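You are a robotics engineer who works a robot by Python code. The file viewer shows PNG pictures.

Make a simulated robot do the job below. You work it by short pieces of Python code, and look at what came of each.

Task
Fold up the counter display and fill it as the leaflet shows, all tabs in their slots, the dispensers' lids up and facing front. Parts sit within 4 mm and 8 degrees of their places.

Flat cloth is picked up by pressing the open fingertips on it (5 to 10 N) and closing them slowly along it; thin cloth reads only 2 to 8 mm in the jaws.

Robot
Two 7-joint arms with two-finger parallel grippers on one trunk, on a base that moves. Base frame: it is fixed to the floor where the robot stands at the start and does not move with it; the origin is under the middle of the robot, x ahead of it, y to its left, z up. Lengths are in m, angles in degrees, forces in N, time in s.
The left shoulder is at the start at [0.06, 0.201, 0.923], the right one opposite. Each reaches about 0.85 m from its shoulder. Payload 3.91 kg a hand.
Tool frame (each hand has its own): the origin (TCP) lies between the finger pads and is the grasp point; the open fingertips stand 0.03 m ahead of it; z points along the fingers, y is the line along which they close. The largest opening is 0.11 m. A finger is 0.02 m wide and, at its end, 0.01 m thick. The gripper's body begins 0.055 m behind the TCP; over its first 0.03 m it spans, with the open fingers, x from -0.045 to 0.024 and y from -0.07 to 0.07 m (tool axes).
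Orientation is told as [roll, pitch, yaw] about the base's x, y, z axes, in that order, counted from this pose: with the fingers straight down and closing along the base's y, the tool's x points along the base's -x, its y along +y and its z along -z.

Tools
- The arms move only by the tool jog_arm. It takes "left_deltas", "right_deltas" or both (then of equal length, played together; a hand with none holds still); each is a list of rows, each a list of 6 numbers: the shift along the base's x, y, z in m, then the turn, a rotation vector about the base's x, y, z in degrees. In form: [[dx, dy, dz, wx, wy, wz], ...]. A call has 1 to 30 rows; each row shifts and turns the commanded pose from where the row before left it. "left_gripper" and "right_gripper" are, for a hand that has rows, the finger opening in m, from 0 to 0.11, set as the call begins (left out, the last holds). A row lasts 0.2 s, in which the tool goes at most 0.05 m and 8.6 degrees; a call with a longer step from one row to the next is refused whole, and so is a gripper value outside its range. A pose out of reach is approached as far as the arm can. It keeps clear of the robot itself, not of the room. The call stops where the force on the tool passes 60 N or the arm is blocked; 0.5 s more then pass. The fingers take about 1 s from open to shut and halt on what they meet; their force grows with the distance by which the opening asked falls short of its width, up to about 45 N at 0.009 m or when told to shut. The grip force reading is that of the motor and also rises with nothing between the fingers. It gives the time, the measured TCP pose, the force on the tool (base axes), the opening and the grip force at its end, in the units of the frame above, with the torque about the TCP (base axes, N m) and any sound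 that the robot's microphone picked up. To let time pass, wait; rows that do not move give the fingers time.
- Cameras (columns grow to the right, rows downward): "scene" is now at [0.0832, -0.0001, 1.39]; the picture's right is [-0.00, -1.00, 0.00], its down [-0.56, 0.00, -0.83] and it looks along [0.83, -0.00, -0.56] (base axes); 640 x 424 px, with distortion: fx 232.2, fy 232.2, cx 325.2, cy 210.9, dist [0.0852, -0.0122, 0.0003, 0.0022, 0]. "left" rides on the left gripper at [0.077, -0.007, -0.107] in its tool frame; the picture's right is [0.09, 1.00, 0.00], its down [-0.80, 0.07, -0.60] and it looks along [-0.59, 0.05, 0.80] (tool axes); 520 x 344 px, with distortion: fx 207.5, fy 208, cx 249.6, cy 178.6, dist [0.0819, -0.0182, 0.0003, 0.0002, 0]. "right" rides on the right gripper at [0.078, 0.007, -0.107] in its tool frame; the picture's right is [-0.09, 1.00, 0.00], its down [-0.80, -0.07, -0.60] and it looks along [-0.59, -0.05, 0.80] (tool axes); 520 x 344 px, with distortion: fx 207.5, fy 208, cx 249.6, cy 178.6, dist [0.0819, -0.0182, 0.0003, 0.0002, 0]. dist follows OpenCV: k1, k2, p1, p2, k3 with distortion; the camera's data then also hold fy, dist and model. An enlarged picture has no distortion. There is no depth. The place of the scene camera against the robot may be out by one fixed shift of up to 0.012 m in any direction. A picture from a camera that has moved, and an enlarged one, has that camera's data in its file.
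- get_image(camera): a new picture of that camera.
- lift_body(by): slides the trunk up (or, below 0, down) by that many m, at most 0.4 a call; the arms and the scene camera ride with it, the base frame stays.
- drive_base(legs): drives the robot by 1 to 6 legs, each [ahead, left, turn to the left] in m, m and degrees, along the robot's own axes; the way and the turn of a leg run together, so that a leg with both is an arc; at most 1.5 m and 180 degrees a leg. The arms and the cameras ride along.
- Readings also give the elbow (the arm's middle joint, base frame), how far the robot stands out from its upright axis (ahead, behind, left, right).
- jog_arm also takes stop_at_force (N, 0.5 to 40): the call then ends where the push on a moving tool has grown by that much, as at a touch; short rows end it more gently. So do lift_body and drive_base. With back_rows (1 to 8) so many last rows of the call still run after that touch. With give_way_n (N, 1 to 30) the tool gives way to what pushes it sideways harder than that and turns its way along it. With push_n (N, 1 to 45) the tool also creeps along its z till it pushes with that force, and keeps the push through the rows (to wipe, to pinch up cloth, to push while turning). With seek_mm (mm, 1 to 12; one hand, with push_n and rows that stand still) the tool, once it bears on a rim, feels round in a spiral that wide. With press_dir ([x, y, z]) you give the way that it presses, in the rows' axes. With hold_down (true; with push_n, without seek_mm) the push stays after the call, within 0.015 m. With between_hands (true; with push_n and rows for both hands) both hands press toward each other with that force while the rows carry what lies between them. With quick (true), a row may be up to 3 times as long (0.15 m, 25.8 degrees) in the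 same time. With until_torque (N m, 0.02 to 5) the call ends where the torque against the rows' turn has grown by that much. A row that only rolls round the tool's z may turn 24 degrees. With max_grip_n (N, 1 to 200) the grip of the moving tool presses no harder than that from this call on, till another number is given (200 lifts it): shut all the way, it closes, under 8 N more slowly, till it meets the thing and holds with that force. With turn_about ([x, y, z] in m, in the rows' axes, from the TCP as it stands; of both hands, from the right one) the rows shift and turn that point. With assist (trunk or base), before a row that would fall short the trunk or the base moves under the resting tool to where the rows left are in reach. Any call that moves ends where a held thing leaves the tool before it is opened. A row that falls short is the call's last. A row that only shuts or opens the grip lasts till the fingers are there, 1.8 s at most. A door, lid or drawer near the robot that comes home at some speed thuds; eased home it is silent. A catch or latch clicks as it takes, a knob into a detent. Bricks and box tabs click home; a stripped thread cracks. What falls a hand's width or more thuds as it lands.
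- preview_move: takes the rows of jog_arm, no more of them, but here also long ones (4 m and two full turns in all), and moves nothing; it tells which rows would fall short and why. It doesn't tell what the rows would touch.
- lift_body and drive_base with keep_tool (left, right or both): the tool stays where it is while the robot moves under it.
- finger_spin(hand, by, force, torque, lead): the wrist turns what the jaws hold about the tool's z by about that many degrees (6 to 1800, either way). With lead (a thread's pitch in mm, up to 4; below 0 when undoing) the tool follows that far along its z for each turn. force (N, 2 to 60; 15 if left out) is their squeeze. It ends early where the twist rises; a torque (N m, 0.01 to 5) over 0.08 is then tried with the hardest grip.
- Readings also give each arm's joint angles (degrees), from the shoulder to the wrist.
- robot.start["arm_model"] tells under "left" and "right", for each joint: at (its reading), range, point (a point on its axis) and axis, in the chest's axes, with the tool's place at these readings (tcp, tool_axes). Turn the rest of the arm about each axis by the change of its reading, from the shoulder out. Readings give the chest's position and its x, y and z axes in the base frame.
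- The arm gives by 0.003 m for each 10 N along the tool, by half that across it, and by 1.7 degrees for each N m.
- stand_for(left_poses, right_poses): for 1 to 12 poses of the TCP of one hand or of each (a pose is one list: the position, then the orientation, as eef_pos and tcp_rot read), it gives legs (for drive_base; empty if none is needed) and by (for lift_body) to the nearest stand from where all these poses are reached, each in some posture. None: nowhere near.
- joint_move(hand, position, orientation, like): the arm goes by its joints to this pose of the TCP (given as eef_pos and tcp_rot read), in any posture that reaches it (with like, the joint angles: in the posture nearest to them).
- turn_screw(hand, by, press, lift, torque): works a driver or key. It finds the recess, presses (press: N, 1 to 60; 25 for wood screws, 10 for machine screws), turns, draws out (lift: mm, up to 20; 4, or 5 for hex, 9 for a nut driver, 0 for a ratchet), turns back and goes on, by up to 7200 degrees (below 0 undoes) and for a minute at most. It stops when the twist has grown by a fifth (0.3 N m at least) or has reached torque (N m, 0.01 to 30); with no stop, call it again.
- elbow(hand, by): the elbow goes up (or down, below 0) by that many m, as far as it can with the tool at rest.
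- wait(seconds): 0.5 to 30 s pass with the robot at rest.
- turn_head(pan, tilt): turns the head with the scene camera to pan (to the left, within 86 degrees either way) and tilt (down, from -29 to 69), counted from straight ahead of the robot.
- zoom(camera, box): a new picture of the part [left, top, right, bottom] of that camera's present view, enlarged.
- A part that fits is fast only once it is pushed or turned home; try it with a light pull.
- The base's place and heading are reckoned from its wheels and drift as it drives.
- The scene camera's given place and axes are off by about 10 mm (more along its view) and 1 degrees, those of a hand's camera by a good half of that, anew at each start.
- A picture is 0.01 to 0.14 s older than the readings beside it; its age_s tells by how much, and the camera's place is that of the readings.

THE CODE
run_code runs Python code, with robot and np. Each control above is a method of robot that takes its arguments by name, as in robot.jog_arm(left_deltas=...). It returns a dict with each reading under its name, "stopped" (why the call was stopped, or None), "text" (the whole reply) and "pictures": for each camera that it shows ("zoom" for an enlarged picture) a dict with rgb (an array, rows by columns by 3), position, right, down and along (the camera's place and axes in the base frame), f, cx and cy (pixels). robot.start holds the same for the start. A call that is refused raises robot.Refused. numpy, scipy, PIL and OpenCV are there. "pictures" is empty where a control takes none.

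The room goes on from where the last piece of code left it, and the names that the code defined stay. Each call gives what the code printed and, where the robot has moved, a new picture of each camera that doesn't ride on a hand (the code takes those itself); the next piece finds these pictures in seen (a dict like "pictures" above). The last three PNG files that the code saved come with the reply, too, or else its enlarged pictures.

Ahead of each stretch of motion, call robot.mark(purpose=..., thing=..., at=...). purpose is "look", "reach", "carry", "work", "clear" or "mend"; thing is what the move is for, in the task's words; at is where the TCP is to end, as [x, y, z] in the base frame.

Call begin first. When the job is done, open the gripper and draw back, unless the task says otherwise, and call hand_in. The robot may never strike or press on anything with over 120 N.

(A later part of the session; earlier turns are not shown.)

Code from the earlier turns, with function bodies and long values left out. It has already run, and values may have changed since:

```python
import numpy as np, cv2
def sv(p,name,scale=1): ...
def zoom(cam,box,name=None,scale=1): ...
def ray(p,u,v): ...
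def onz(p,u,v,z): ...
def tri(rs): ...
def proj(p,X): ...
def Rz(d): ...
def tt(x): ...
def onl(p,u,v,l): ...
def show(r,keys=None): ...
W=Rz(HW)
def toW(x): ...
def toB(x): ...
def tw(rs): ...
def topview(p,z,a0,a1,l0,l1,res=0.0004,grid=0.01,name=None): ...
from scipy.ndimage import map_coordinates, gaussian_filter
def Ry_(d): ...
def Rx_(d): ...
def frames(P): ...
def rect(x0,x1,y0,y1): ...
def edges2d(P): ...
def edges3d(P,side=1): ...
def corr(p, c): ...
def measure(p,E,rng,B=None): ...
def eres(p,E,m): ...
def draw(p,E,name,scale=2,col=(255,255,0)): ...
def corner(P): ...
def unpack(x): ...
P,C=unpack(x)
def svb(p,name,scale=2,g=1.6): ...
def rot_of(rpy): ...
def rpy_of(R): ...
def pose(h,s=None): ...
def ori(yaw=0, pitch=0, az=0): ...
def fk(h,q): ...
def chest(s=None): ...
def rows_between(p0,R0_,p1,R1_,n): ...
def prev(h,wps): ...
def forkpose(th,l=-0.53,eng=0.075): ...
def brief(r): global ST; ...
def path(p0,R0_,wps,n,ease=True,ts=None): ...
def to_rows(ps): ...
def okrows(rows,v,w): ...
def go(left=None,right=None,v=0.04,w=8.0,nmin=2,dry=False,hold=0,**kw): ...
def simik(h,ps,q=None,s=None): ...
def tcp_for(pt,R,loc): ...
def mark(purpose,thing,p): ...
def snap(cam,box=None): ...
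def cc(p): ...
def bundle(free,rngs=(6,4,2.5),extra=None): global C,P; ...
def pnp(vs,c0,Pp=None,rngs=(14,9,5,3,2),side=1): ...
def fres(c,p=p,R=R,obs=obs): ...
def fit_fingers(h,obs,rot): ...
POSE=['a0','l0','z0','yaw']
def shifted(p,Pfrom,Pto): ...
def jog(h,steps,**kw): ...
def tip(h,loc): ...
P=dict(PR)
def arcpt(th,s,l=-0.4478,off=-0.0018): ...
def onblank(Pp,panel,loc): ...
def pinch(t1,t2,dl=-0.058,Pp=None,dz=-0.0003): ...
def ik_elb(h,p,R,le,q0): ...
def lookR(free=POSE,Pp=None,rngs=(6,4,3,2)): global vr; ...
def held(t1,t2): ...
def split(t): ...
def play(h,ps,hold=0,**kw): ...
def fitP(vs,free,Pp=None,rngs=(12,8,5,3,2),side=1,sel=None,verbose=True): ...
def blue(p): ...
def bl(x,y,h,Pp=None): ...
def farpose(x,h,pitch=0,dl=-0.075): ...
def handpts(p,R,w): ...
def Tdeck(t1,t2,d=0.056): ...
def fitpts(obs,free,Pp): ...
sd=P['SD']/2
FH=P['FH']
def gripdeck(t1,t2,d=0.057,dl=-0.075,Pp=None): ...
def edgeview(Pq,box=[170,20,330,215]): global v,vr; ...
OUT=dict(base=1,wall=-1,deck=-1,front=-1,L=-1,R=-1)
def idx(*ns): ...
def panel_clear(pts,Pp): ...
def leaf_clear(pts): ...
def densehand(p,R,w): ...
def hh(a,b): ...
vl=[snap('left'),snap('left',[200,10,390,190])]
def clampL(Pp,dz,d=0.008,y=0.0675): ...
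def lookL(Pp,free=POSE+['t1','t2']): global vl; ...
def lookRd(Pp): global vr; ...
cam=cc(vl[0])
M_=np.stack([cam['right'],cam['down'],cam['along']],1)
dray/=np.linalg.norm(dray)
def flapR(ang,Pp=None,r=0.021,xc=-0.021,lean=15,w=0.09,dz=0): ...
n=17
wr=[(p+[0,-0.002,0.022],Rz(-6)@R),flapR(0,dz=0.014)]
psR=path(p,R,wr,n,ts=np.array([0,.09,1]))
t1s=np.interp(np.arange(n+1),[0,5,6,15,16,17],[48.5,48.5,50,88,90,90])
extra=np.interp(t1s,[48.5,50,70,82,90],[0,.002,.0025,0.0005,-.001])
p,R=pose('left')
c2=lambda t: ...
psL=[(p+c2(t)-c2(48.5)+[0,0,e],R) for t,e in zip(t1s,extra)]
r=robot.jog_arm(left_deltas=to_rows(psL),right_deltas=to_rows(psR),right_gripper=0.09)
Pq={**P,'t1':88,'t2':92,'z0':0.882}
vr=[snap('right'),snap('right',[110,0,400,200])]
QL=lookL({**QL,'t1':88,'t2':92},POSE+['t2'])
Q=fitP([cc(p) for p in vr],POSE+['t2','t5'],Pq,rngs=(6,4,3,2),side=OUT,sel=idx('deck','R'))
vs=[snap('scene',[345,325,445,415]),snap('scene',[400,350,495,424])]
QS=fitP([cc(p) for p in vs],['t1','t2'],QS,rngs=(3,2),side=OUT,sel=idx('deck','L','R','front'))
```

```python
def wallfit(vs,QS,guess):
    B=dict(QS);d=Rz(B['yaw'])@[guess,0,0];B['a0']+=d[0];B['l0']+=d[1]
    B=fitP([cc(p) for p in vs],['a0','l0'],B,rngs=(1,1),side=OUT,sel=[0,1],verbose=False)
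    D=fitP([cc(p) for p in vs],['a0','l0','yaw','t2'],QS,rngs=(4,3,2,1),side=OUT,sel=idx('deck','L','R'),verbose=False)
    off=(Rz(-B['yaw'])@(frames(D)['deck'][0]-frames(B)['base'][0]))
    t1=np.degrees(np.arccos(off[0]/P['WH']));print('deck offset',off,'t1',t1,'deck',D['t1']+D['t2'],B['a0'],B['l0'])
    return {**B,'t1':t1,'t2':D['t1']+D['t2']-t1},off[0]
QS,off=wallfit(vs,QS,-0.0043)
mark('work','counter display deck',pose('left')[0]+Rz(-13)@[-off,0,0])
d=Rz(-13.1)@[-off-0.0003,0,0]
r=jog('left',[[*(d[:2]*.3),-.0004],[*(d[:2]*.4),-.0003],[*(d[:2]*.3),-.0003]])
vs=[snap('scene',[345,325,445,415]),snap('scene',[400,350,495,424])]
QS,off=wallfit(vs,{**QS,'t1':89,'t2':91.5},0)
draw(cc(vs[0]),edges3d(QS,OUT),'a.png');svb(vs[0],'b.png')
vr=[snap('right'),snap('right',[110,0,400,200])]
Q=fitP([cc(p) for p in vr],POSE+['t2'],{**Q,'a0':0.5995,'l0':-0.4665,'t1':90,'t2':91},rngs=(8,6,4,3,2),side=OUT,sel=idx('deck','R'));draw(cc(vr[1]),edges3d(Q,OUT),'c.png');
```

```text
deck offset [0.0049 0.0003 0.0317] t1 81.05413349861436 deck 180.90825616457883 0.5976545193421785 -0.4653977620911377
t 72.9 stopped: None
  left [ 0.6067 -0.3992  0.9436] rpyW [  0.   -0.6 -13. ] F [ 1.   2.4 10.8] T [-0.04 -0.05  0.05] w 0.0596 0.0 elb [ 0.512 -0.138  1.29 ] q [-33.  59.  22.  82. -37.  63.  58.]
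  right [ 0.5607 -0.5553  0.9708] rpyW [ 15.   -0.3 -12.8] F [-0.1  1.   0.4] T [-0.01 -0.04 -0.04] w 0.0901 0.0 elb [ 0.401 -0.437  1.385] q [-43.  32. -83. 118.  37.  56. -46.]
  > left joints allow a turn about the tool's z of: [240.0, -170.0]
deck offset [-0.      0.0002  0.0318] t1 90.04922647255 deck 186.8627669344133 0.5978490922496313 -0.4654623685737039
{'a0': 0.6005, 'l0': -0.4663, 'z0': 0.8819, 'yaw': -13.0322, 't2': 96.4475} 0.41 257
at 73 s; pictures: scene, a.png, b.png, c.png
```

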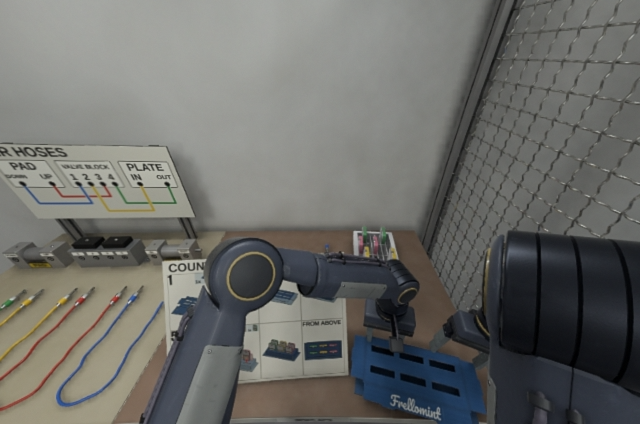

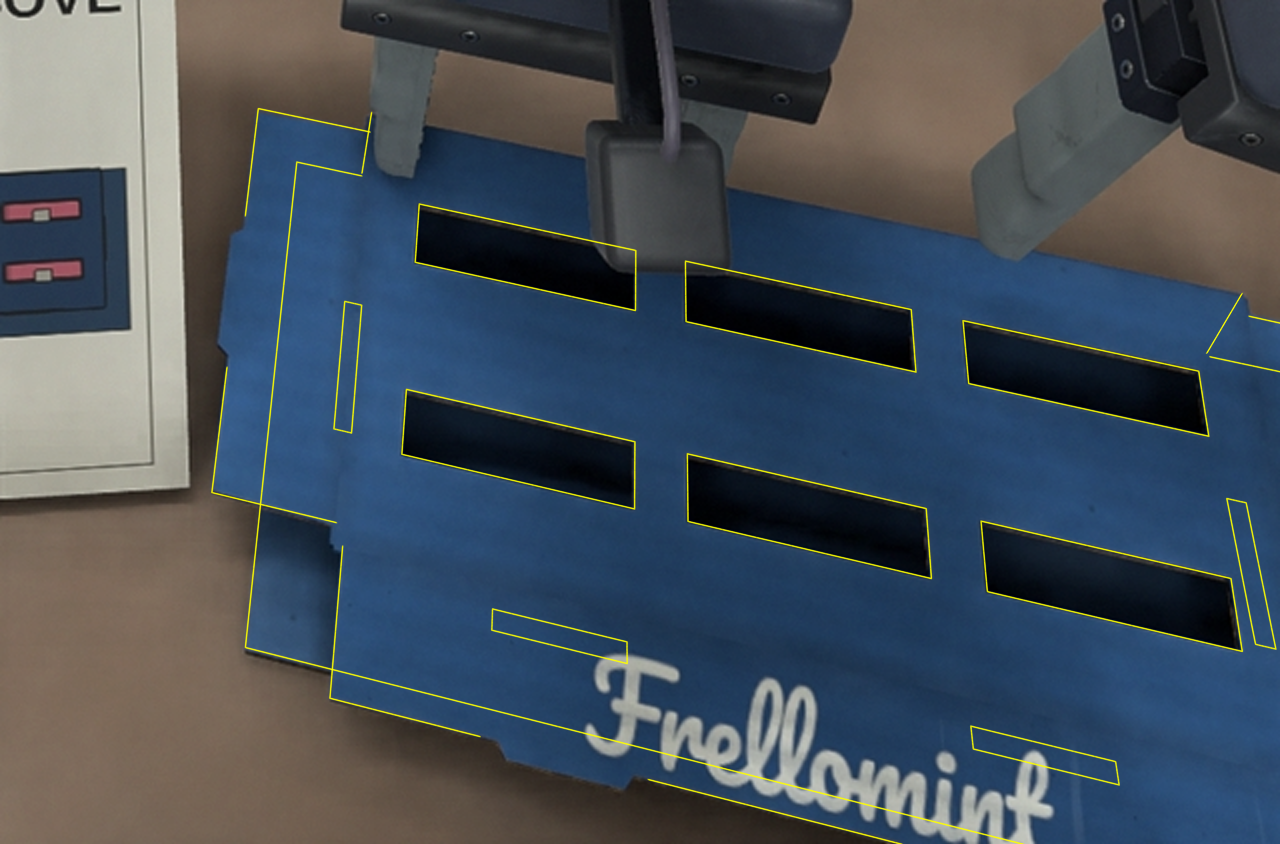

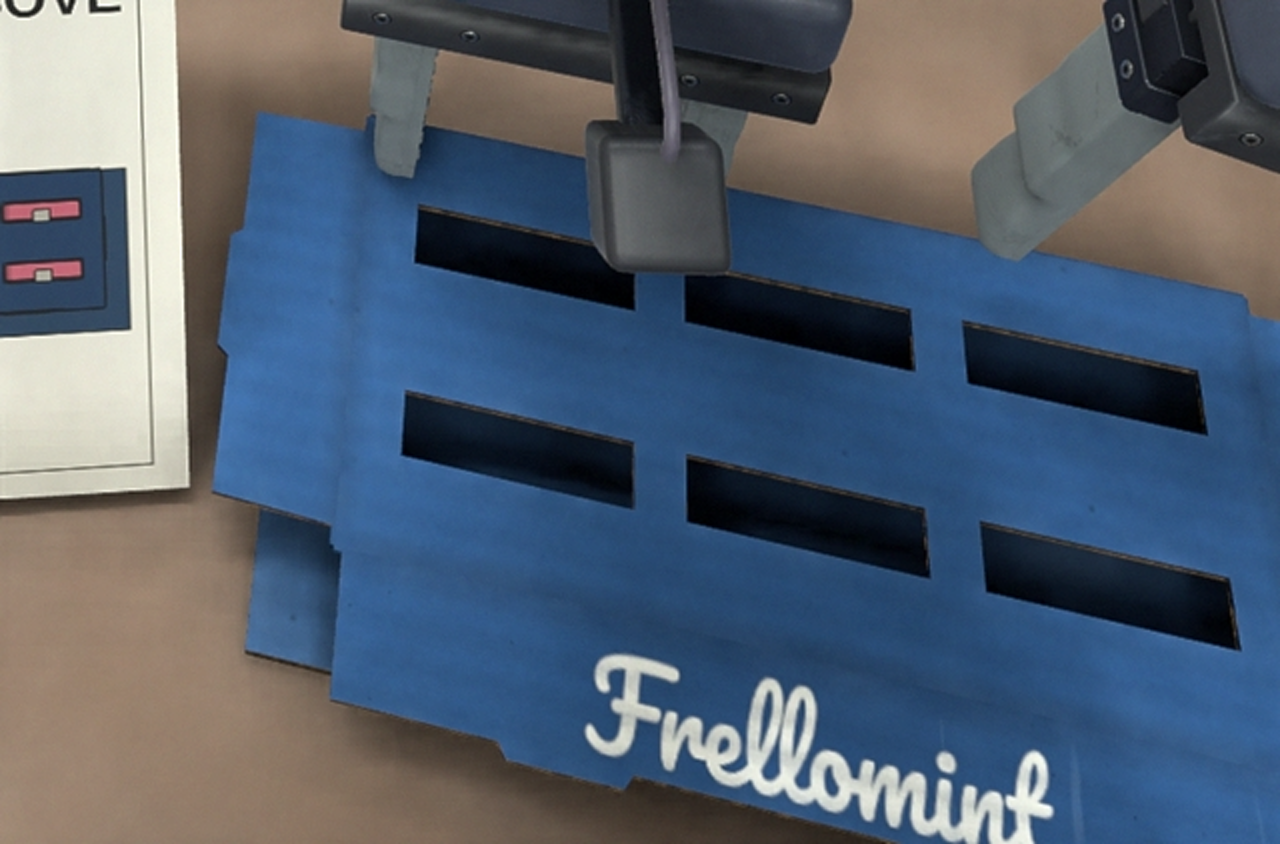

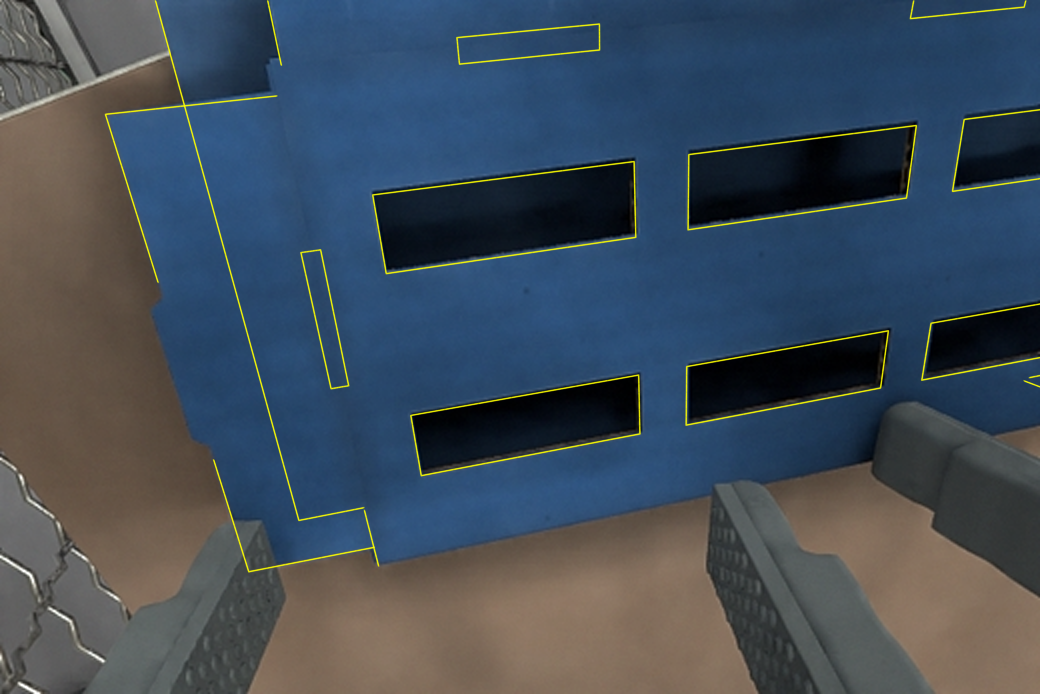

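```python
QL=lookL({**QL,'a0':0.599,'l0':-0.466,'t1':90,'t2':96.5},POSE+['t2'])
o_,Rd=frames(QL)['deck'];print([(tip('left',[x,y,.03])-o_)@Rd for y in(-.03,.03) for x in(-.0095,.0095)])
P.update(a0=0.6005,l0=-0.4663,yaw=-13.05,z0=0.8825)
def flapR(ang,t1=90,Pp=None,r=0.021,dc=0.012,lean=15,w=0.09,dz=0):
    Pp={**(Pp or P),'t1':t1,'t2':180-t1,'t5':ang}
    x,_=onblank(Pp,'R',[dc-Pp['DD']/2,-r,-.0015]);R=Rz(Pp['yaw'])@ori(0,lean,90)
    return tcp_for(x+[0,0,dz],R,[0,-w/2,.03]),R
p,R=pose('left');c2=lambda t:frames({**P,'t1':t})['deck'][0]
t1s=[90,87,81,77,76.5]+[76.5]*7
psL=[(p+(c2(t)-c2(90))*[1.1,1.1,1]+[0,0,.0006*(90-t)/13.5],R) for t in t1s]
psR=[pose('right'),flapR(0,80,r=.02,dz=.013,dc=.016),flapR(0,77,r=.019,dz=.010),flapR(0,77,r=.019,dz=.006),flapR(0,77,r=.019,dz=.003)]+[flapR(a,77,r=rr) for a,rr in((5,.0195),(17,.02),(29,.0205),(41,.021),(52,.021),(61,.021),(66,.021))]
mark('work','counter display right flap',psR[-1][0])
r=robot.jog_arm(left_deltas=to_rows(psL),right_deltas=to_rows(psR));brief(r);print(psR[-1][0])
def lookRf(Pq):
    global vr
    vr=[snap('right'),snap('right',[110,0,400,200]),snap('right',[110,0,230,180])]
    Q=fitP([cc(p) for p in vr],POSE+['t2'],Pq,rngs=(8,6,4,3,2),side=OUT,sel=idx('deck'))
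    draw(cc(vr[2]),edges3d(Q,OUT),'a.png',2.5);svb(vr[2],'b.png',2.5,1.8);return Q
Q=lookRf({**P,'t1':77,'t2':104,'t5':62})
vs=[snap('scene',[345,325,445,415]),snap('scene',[400,350,495,424])]
QS,off=wallfit(vs,{**QS,'t1':78,'t2':103,'t5':62},0);draw(cc(vs[0]),edges3d(QS,OUT),'c.png');
```

```text
{'a0': 0.5984, 'l0': -0.4663, 'z0': 0.8806, 'yaw': -13.0273, 't2': 95.2858} 0.49 261
[array([-0.003 ,  0.0373, -0.0026]), array([ 0.0159,  0.0372, -0.0042]), array([-0.003 ,  0.0973, -0.0026]), array([ 0.016 ,  0.0972, -0.0042])]
t 75.3 stopped: None
  left [ 0.6159 -0.4005  0.9439] rpyW [  0.2  -0.4 -13.1] F [3.1 1.6 7.9] T [-0.07 -0.08  0.05] w 0.0596 0.0 elb [ 0.512 -0.137  1.288] q [-33.  60.  22.  80. -37.  64.  57.]
  right [ 0.5767 -0.5489  0.9364] rpyW [ 14.3   0.1 -13.3] F [ 0.1 -3.7  7.1] T [-0.38  0.01  0.04] w 0.09 0.8 elb [ 0.433 -0.436  1.368] q [-35.  36. -74. 118.  42.  52. -48.]
  > left joints allow a turn about the tool's z of: [240.0, -170.0]
  > right joints allow a turn about the tool's z of: [160.0, -160.0]
[ 0.5768 -0.5471  0.934 ]
{'a0': 0.6006, 'l0': -0.4654, 'z0': 0.8823, 'yaw': -12.8806, 't2': 106.5514} 0.27 348
deck offset [0.0076 0.0007 0.0311] t1 76.1068250055054 deck 180.80807867210615 0.5972404500530853 -0.46541314893379065
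at 75 s; pictures: scene, a.png, b.png, c.png
```

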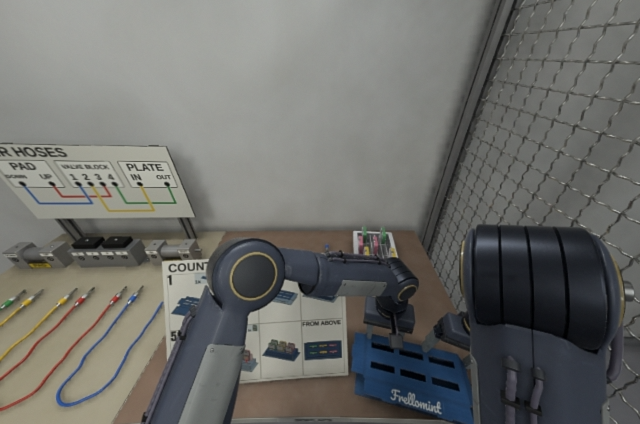

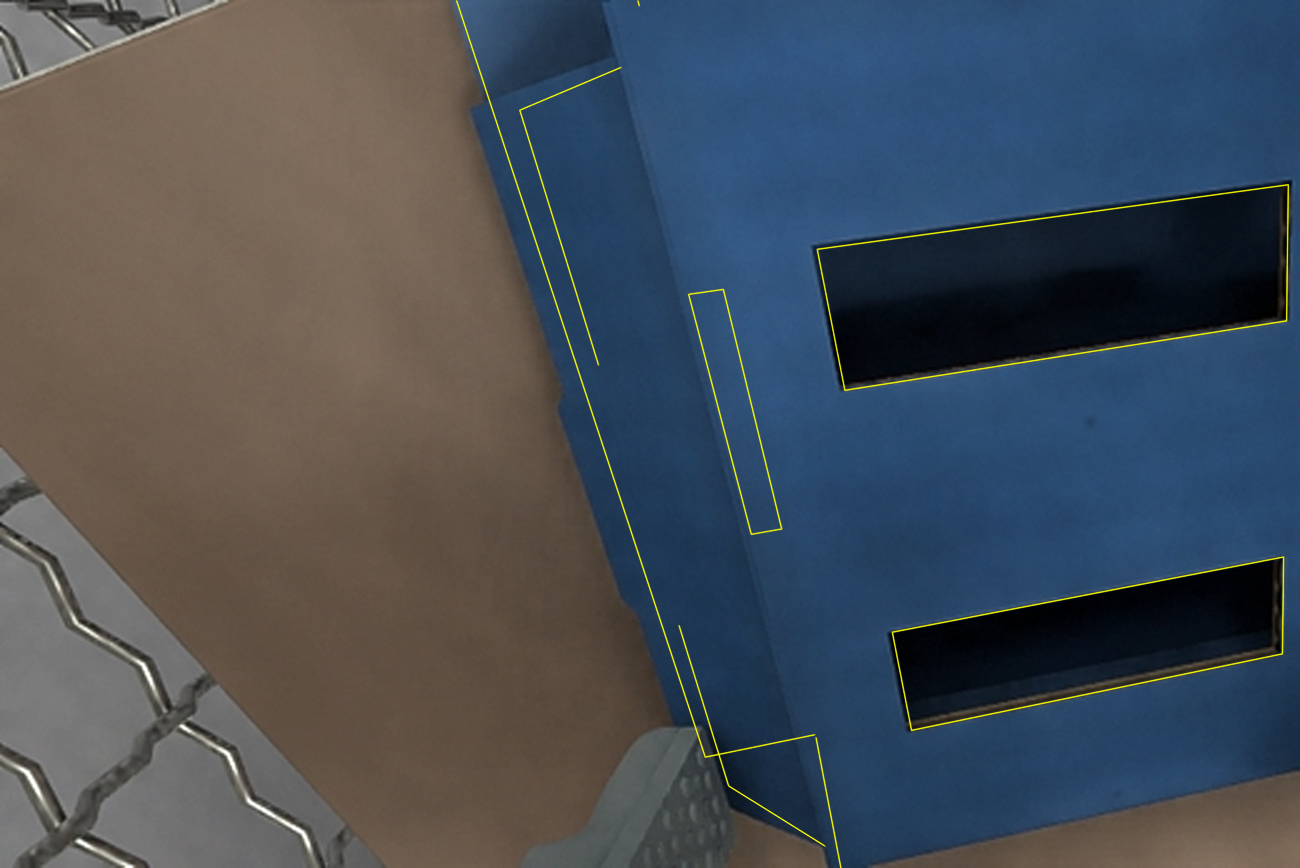

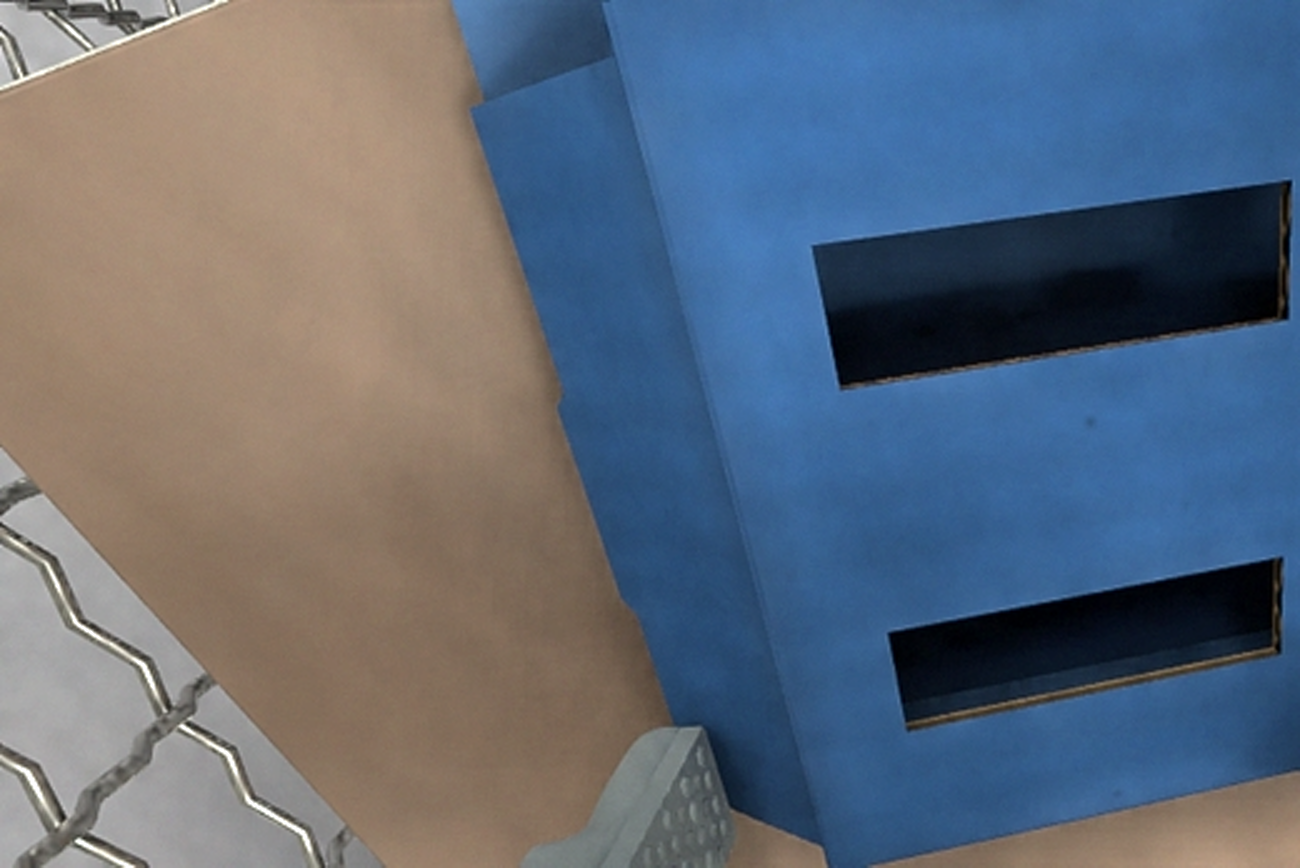

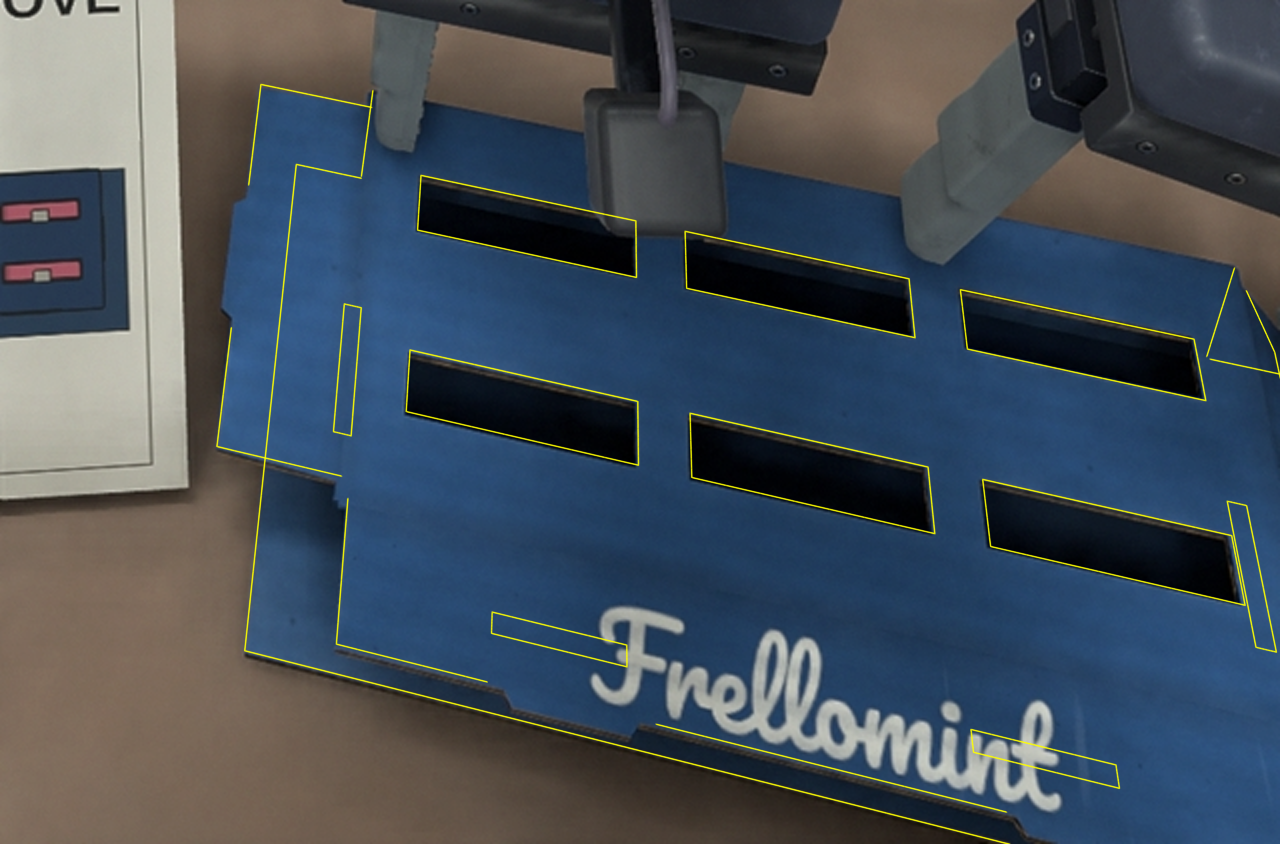

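```python
Q=fitpts([(vr[2],2.5,'R',[sd,-FH,-.0015],(470,108))],['t5'],{**Q,'t2':104.5})
P.update(l0=-0.4656)
pL,R=pose('left');ey=Rz(P['yaw'])@[0,1,0]
psL=[(pL-ey*e,R) for e in(0,.0004,.0008,.001)]
psR=[flapR(a,77,dc=dc) for a,dc in((66,.012),(71,.013),(77,.014),(81,.0145))]
mark('work','counter display right flap',psR[-1][0])
r=robot.jog_arm(left_deltas=to_rows(psL),right_deltas=to_rows(psR));brief(r)
Q=lookRf({**Q,'t5':62})
vs=[snap('scene',[345,325,445,415]),snap('scene',[400,350,495,424])]
QS,off=wallfit(vs,QS,0);draw(cc(vs[0]),edges3d(QS,OUT),'c.png');
```

```text
{'t5': np.float64(52.5559)} [-0.4 -7.8]
t 76.3 stopped: None
  left [ 0.6159 -0.4001  0.9438] rpyW [  0.2  -0.4 -13.1] F [ 3.2  6.7 10.8] T [-0.09 -0.04  0.05] w 0.0586 0.2 elb [ 0.512 -0.137  1.288] q [-33.  60.  22.  80. -37.  64.  57.]
  right [ 0.5756 -0.5469  0.9354] rpyW [ 13.2  -0.4 -13.3] F [  0.3 -12.9  10.6] T [-0.9   0.15  0.09] w 0.0911 4.3 elb [ 0.428 -0.429  1.369] q [-36.  37. -74. 118.  42.  51. -47.]
  > left joints allow a turn about the tool's z of: [240.0, -170.0]
  > right joints allow a turn about the tool's z of: [160.0, -160.0]
{'a0': 0.6, 'l0': -0.4649, 'z0': 0.8808, 'yaw': -13.1676, 't2': 105.381} 0.24 366
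deck offset [0.0083 0.0003 0.0308] t1 74.8841648073607 deck 179.94459360957654 0.5966552781409507 -0.46359908405716826
at 76 s; pictures: scene, a.png, b.png, c.png
```

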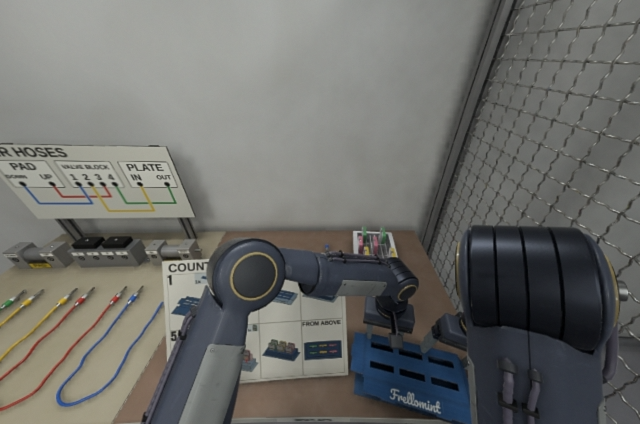

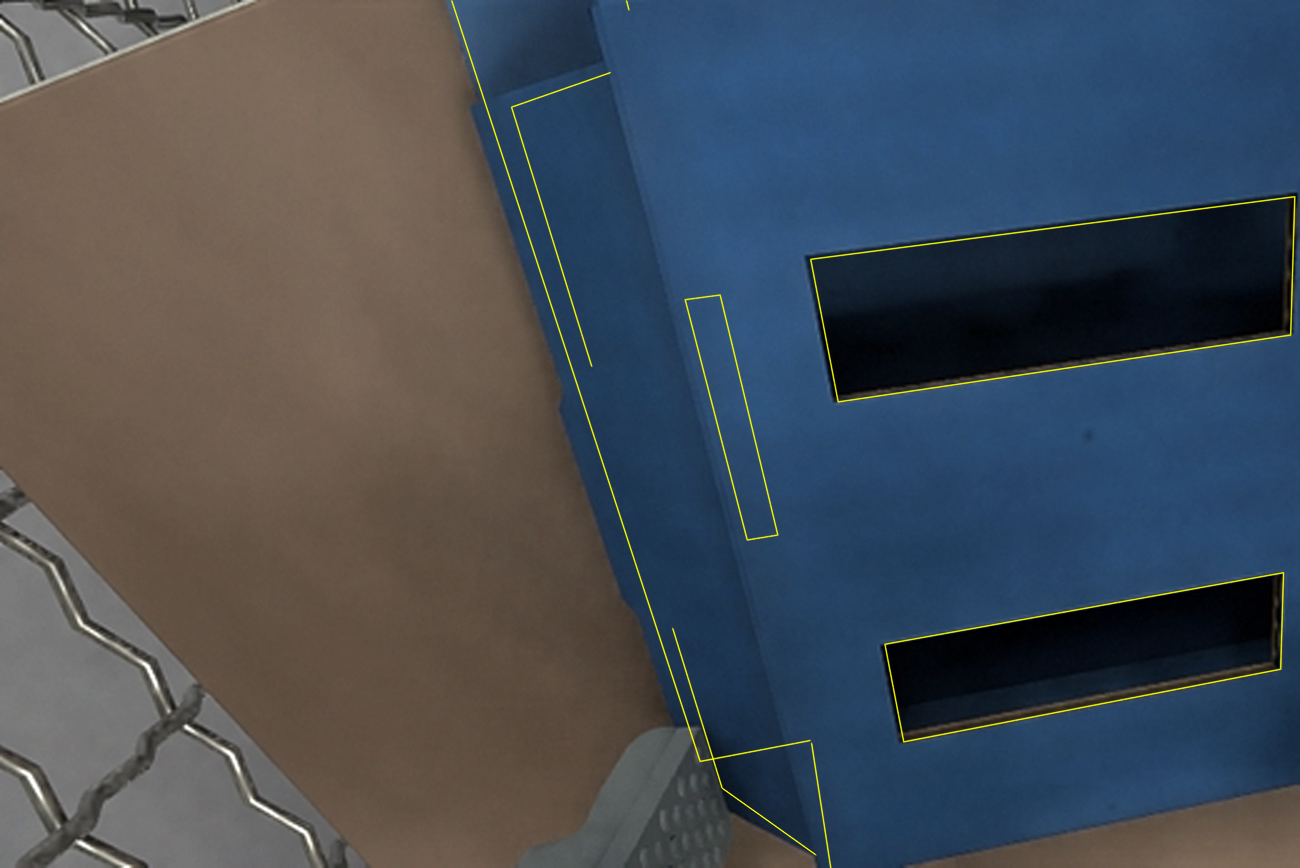

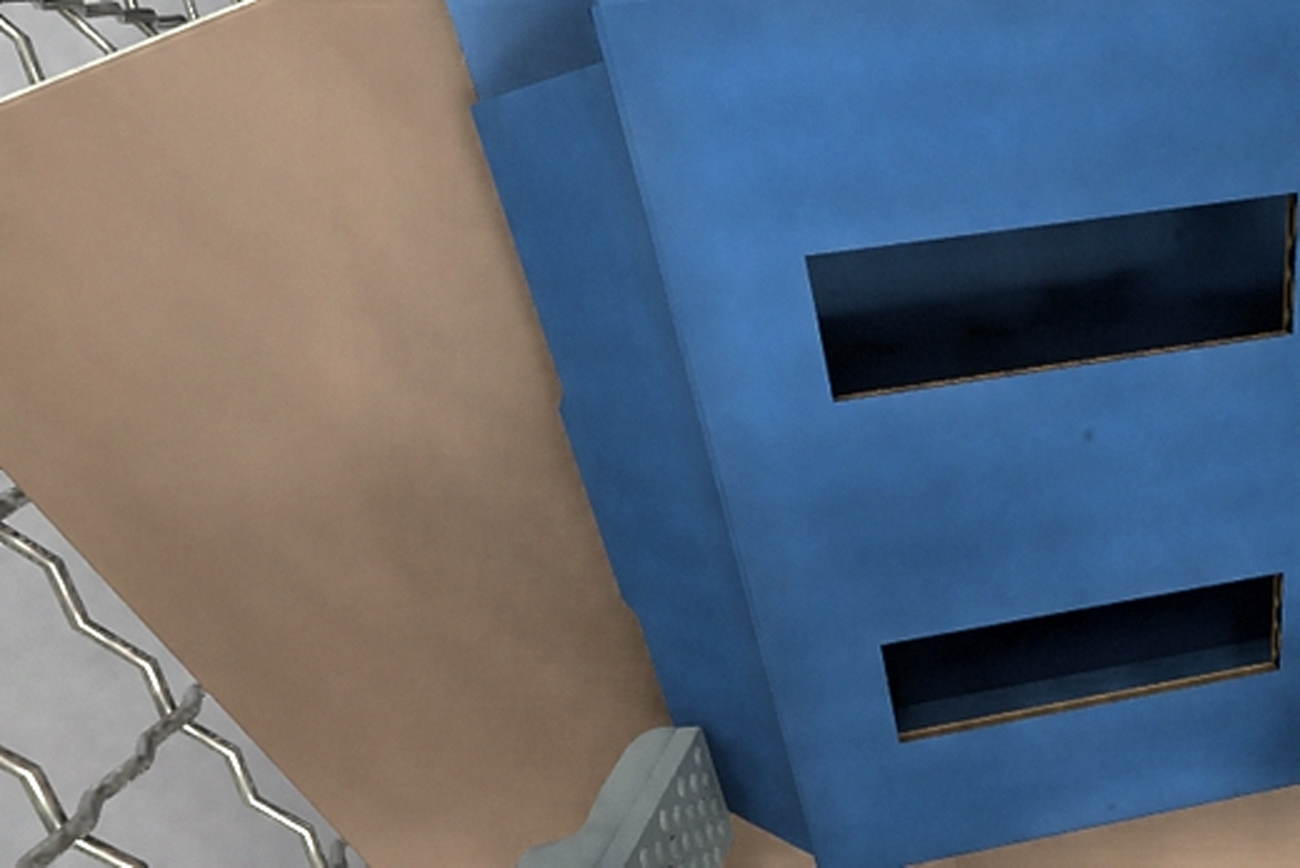

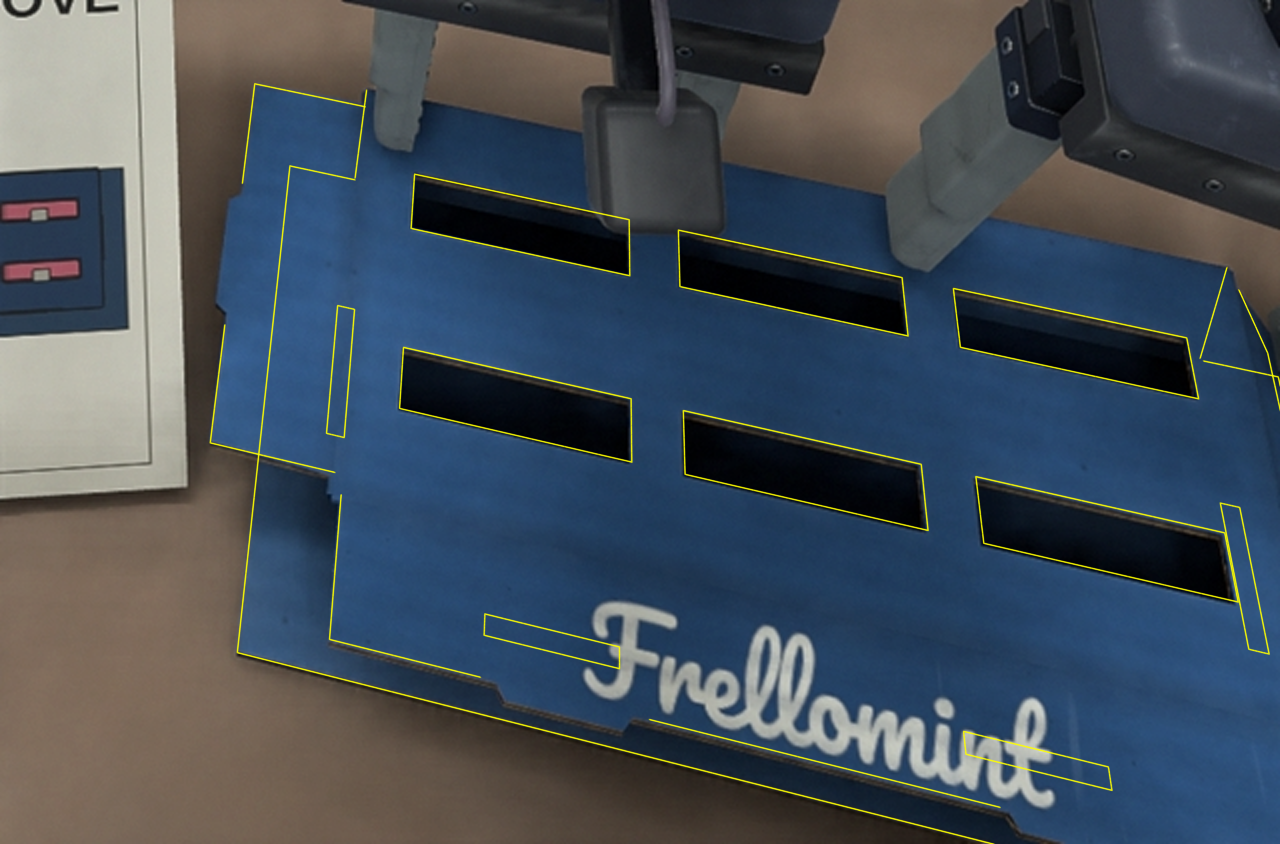

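```python
def flapR(ang,t1=90,Pp=None,r=0.021,dc=0.012,lean=15,w=0.09,dz=0,pit=0,yw=0,deck=180):
    Pp={**(Pp or P),'t1':t1,'t2':deck-t1,'t5':ang}
    x,_=onblank(Pp,'R',[dc-Pp['DD']/2,-r,-.0015]);R=Rz(Pp['yaw']+yw)@Ry_(pit)@ori(0,lean,90)
    return tcp_for(x+[0,0,dz],R,[0,-w/2,.03]),R
cmdR=psR[-1]
psR=[cmdR]+[flapR(81+(44-81)*u,77,dc=.0145-.005*u,lean=15+u,pit=-6*u,yw=2*u,deck=180-4*u) for u in(.15,.42,.7,.92,1)]
pL,R=pose('left');piv=tip('left',[-.0065,0,.03]);Rb=Rz(P['yaw'])
def rotL(deg): D=Rb@Ry_(deg)@Rb.T;return piv+D@(pL-piv),D@R
psL=[(rotL(-6*u)[0]+ey*.0015*min(1,3*u),rotL(-6*u)[1]) for u in(0,.05,.3,.62,.9,1)]
mark('mend','counter display right flap',psR[-1][0])
r=robot.jog_arm(left_deltas=to_rows(psL)+[[0.]*6]*2,right_deltas=to_rows(psR)+[[0.]*6]*2);brief(r);cmdR=psR[-1];print(cmdR[0])
Q=lookRf({**Q,'t5':43,'t2':101})
vs=[snap('scene',[345,325,445,415]),snap('scene',[400,350,495,424])]
QS,off=wallfit(vs,{**QS,'t5':43,'t2':QS['t2']-3},0);draw(cc(vs[0]),edges3d(QS,OUT),'c.png');
```

```text
t 77.8 stopped: None
  left [ 0.6183 -0.4011  0.9426] rpyW [ -0.2   5.8 -13.2] F [2.4 1.  6.1] T [ 0.04 -0.06  0.07] w 0.0596 0.1 elb [ 0.525 -0.142  1.273] q [-31.  63.  23.  74. -33.  70.  52.]
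  right [ 0.5794 -0.5564  0.939 ] rpyW [ 15.9   5.9 -11.4] F [ 0.8 -1.3  0.9] T [-0.12  0.01 -0.01] w 0.0902 0.6 elb [ 0.451 -0.435  1.356] q [-31.  40. -73. 112.  39.  61. -46.]
  > left_mean force: [1.4, 0.73, 5.04]
  > right_mean force: [0.6, -0.43, 1.52]
  > left joints allow a turn about the tool's z of: [240.0, -170.0]
  > right joints allow a turn about the tool's z of: [140.0, -160.0]
[ 0.5798 -0.5541  0.9402]
{'a0': 0.5997, 'l0': -0.4644, 'z0': 0.8801, 'yaw': -12.3003, 't2': 98.8488} 0.21 301
deck offset [0.0087 0.0017 0.0307] t1 74.13967420396779 deck 173.42970121470938 0.5963909341076598 -0.464786285303328
at 78 s; pictures: scene, a.png, b.png, c.png
```

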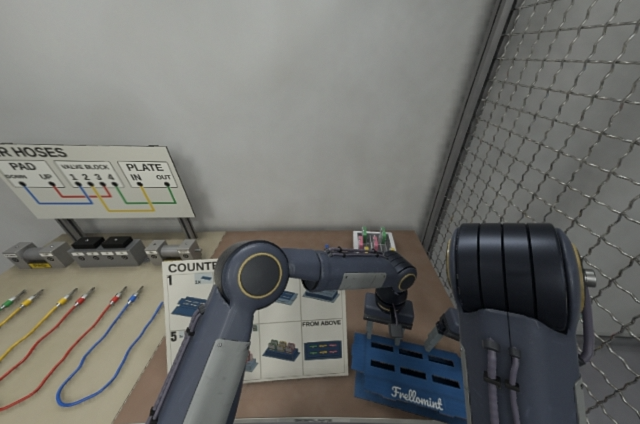

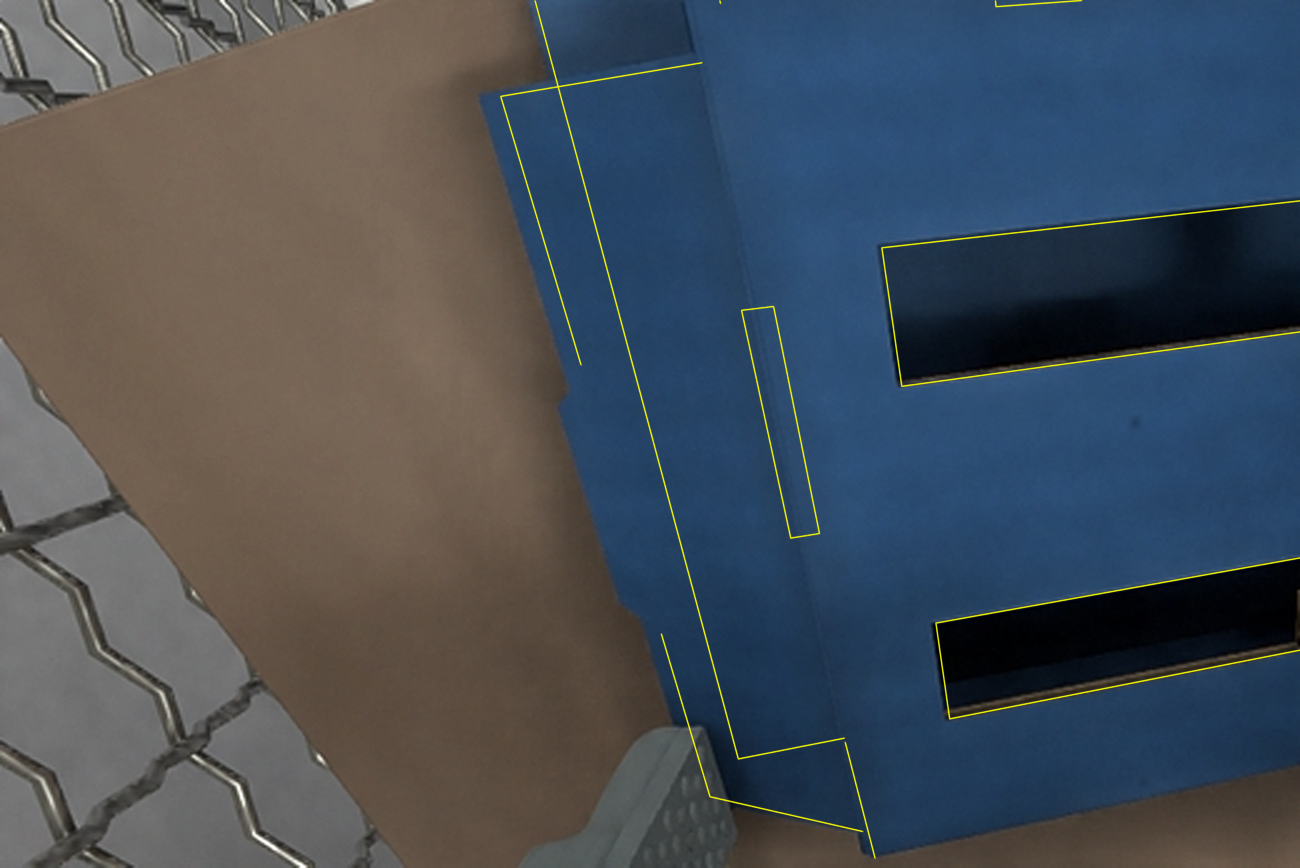

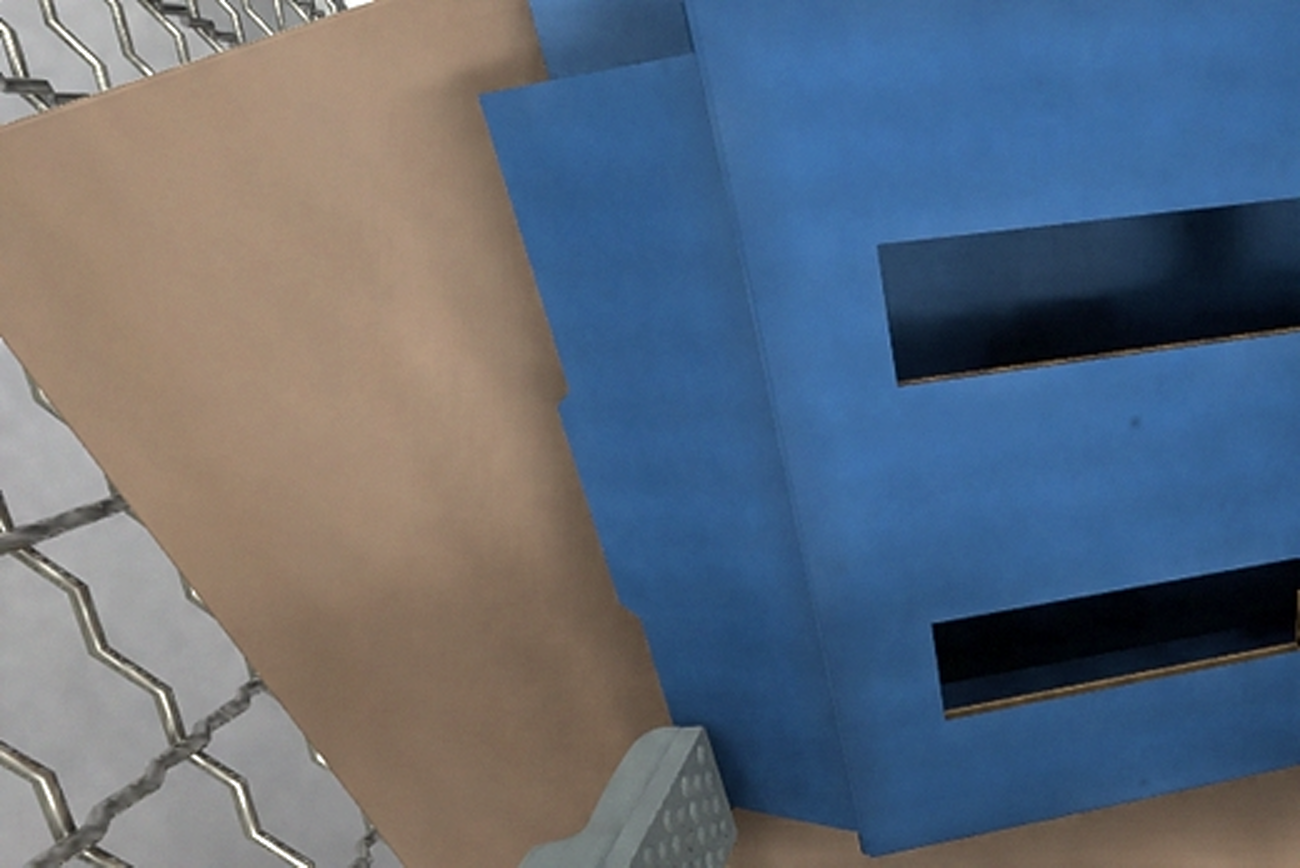

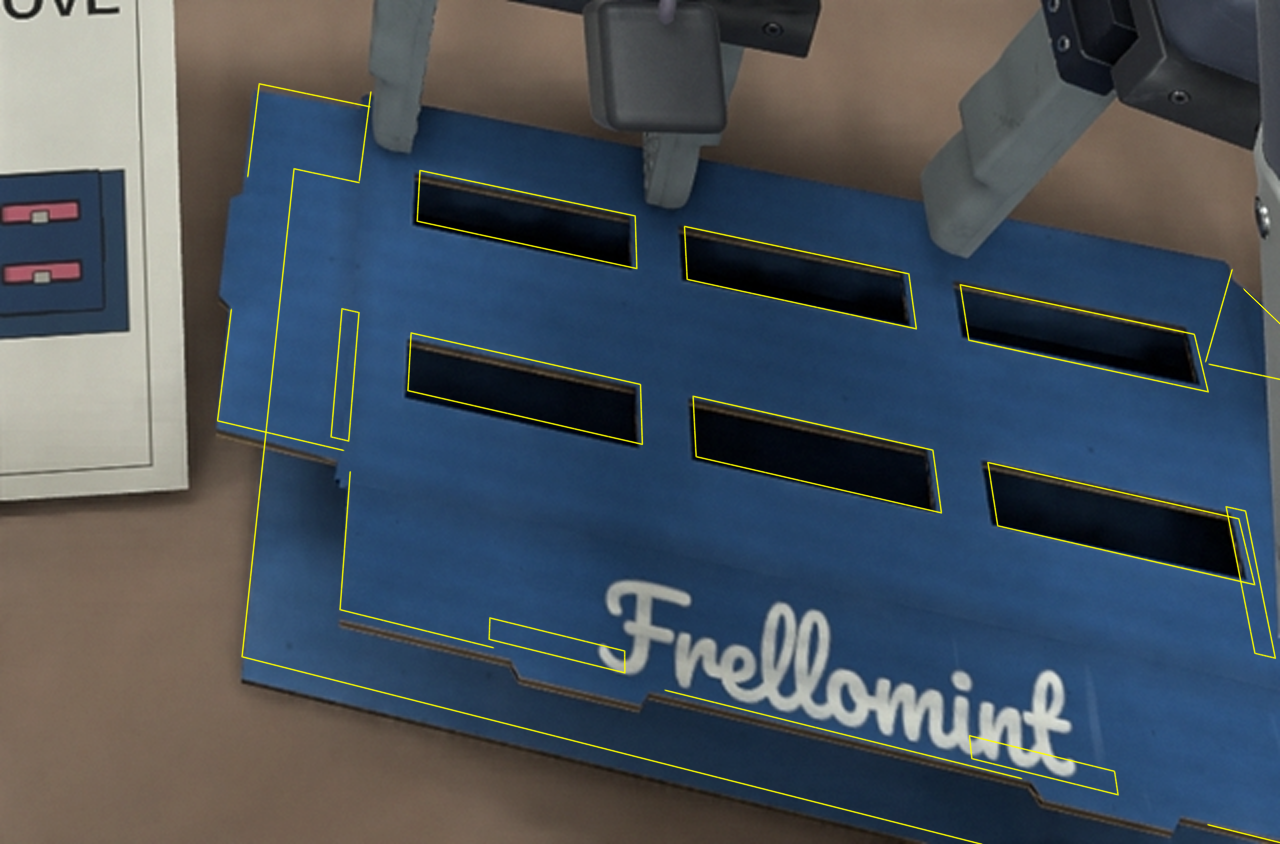

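```python
def blue(p):
    im=gaussian_filter(p['rgb'].astype(float),(0.6,0.6,0));b=im[...,2]-im[...,0]; return b*70/max(np.percentile(b,90),20)
def basecorner(s,QS):
    # front-left corner of the base: lowest blue point along its left edge
    B=blue(s);xs=np.linspace(-0.100,-0.14,161)
    X=np.array([onblank(QS,'base',[x,P['BW']/2-.006,.0015])[0] for x in xs])@W.T;uv=proj(cc(s),X)
    v=map_coordinates(B,[uv[:,1],uv[:,0]],order=1);k=np.where(v>20)[0].max();return xs[k]+P['BD']
def scenefit(QS,boxes=([345,325,445,415],[400,350,495,424])):
    global vs
    vs=[snap('scene',b) for b in boxes]
    D=fitP([cc(p) for p in vs],['a0','l0','yaw','t2'],QS,rngs=(5,3,2,1),side=OUT,sel=idx('deck','L'),verbose=False)
    for _ in range(2):
        g=basecorner(vs[0],D);off=P['WH']*np.cos(np.radians(D['t1']))-g;t1=np.degrees(np.arccos(off/P['WH']));d=Rz(D['yaw'])@[g,0,0]
        D={**D,'a0':D['a0']+d[0],'l0':D['l0']+d[1],'t1':t1,'t2':D['t1']+D['t2']-t1}
        D=fitP([cc(p) for p in vs],['a0','l0','yaw','t2'],D,rngs=(2,1),side=OUT,sel=idx('deck','L'),verbose=False)
    print('scene',{k:round(D[k],4) for k in POSE+['t1','t2']},'deck',round(D['t1']+D['t2'],1),'res',round(basecorner(vs[0],D),4));return D
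QS=scenefit(QS)
Q=fitP([cc(p) for p in vr],POSE+['t2'],{**Q,'t1':QS['t1'],'t2':QS['t2'],'a0':Q['a0']-.005,'z0':.882},rngs=(6,4,3,2),side=OUT,sel=idx('deck'))
Q=fitP([cc(p) for p in vr],['t5'],{**Q,'t5':38},rngs=(4,3,2),side=OUT,sel=idx('R'))
o_,Rd=frames(Q)['R'];print([(tip('right',[x,-.045,.03])-o_)@Rd for x in(-.0095,0,.0095)])
loc=(tip('right',[0,-.045,.03])-o_)@Rd
def onflap(t5,t1=None,deck=None,ddx=0,Q_=None,loc_=None):
    S=dict(Q_ or Q);dk=S['t1']+S['t2'] if deck is None else deck
    if t1 is not None:S['t1']=t1
    S.update(t2=dk-S['t1'],t5=t5);return onblank(S,'R',(loc if loc_ is None else loc_)+[ddx,0,0])[0]
pts=[onflap(Q['t5']+(65-Q['t5'])*u,ddx=.003*u) for u in(0,.2,.5,.8,1)]
mark('work','counter display right flap',pose('right')[0]+pts[-1]-pts[0])
r=jog('right',list(np.diff(pts,axis=0)))
Q=lookRf({**Q,'t5':63});QS=scenefit({**QS,'t5':63});draw(cc(vs[0]),edges3d(QS,OUT),'c.png');
```

```text
scene {'a0': 0.5941, 'l0': -0.4631, 'z0': 0.882, 'yaw': -12.4301, 't1': np.float64(66.8627), 't2': 108.0727} deck 174.9 res -0.0002
{'a0': 0.5939, 'l0': -0.4639, 'z0': 0.8824, 'yaw': -12.2602, 't2': 108.0226} 0.19 469
{'t5': 39.7415} 0.11 87
[array([-0.0499, -0.0226, -0.0017]), array([-0.0404, -0.0227, -0.0019]), array([-0.031 , -0.0227, -0.0021])]
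t 78.9 stopped: None
  left [ 0.6165 -0.4003  0.9424] rpyW [  0.    5.9 -13.4] F [0.7 2.1 4.1] T [0.02 0.06 0.  ] w 0.0595 0.0 elb [ 0.525 -0.14   1.272] q [-31.  63.  23.  74. -33.  70.  52.]
  right [ 0.5774 -0.549   0.9341] rpyW [ 15.6   5.8 -11.4] F [ 0.2 -3.4  1.7] T [-0.16  0.03 -0.02] w 0.0903 1.7 elb [ 0.452 -0.432  1.355] q [-32.  40. -72. 113.  40.  59. -46.]
  > right joints allow a turn about the tool's z of: [140.0, -160.0]
{'a0': 0.5936, 'l0': -0.4589, 'z0': 0.8803, 'yaw': -12.5753, 't2': 106.6943} 0.18 487
scene {'a0': 0.5897, 'l0': -0.4572, 'z0': 0.882, 'yaw': -12.6959, 't1': np.float64(59.688), 't2': 113.573} deck 173.3 res -0.0002
at 79 s; pictures: scene, a.png, b.png, c.png
```

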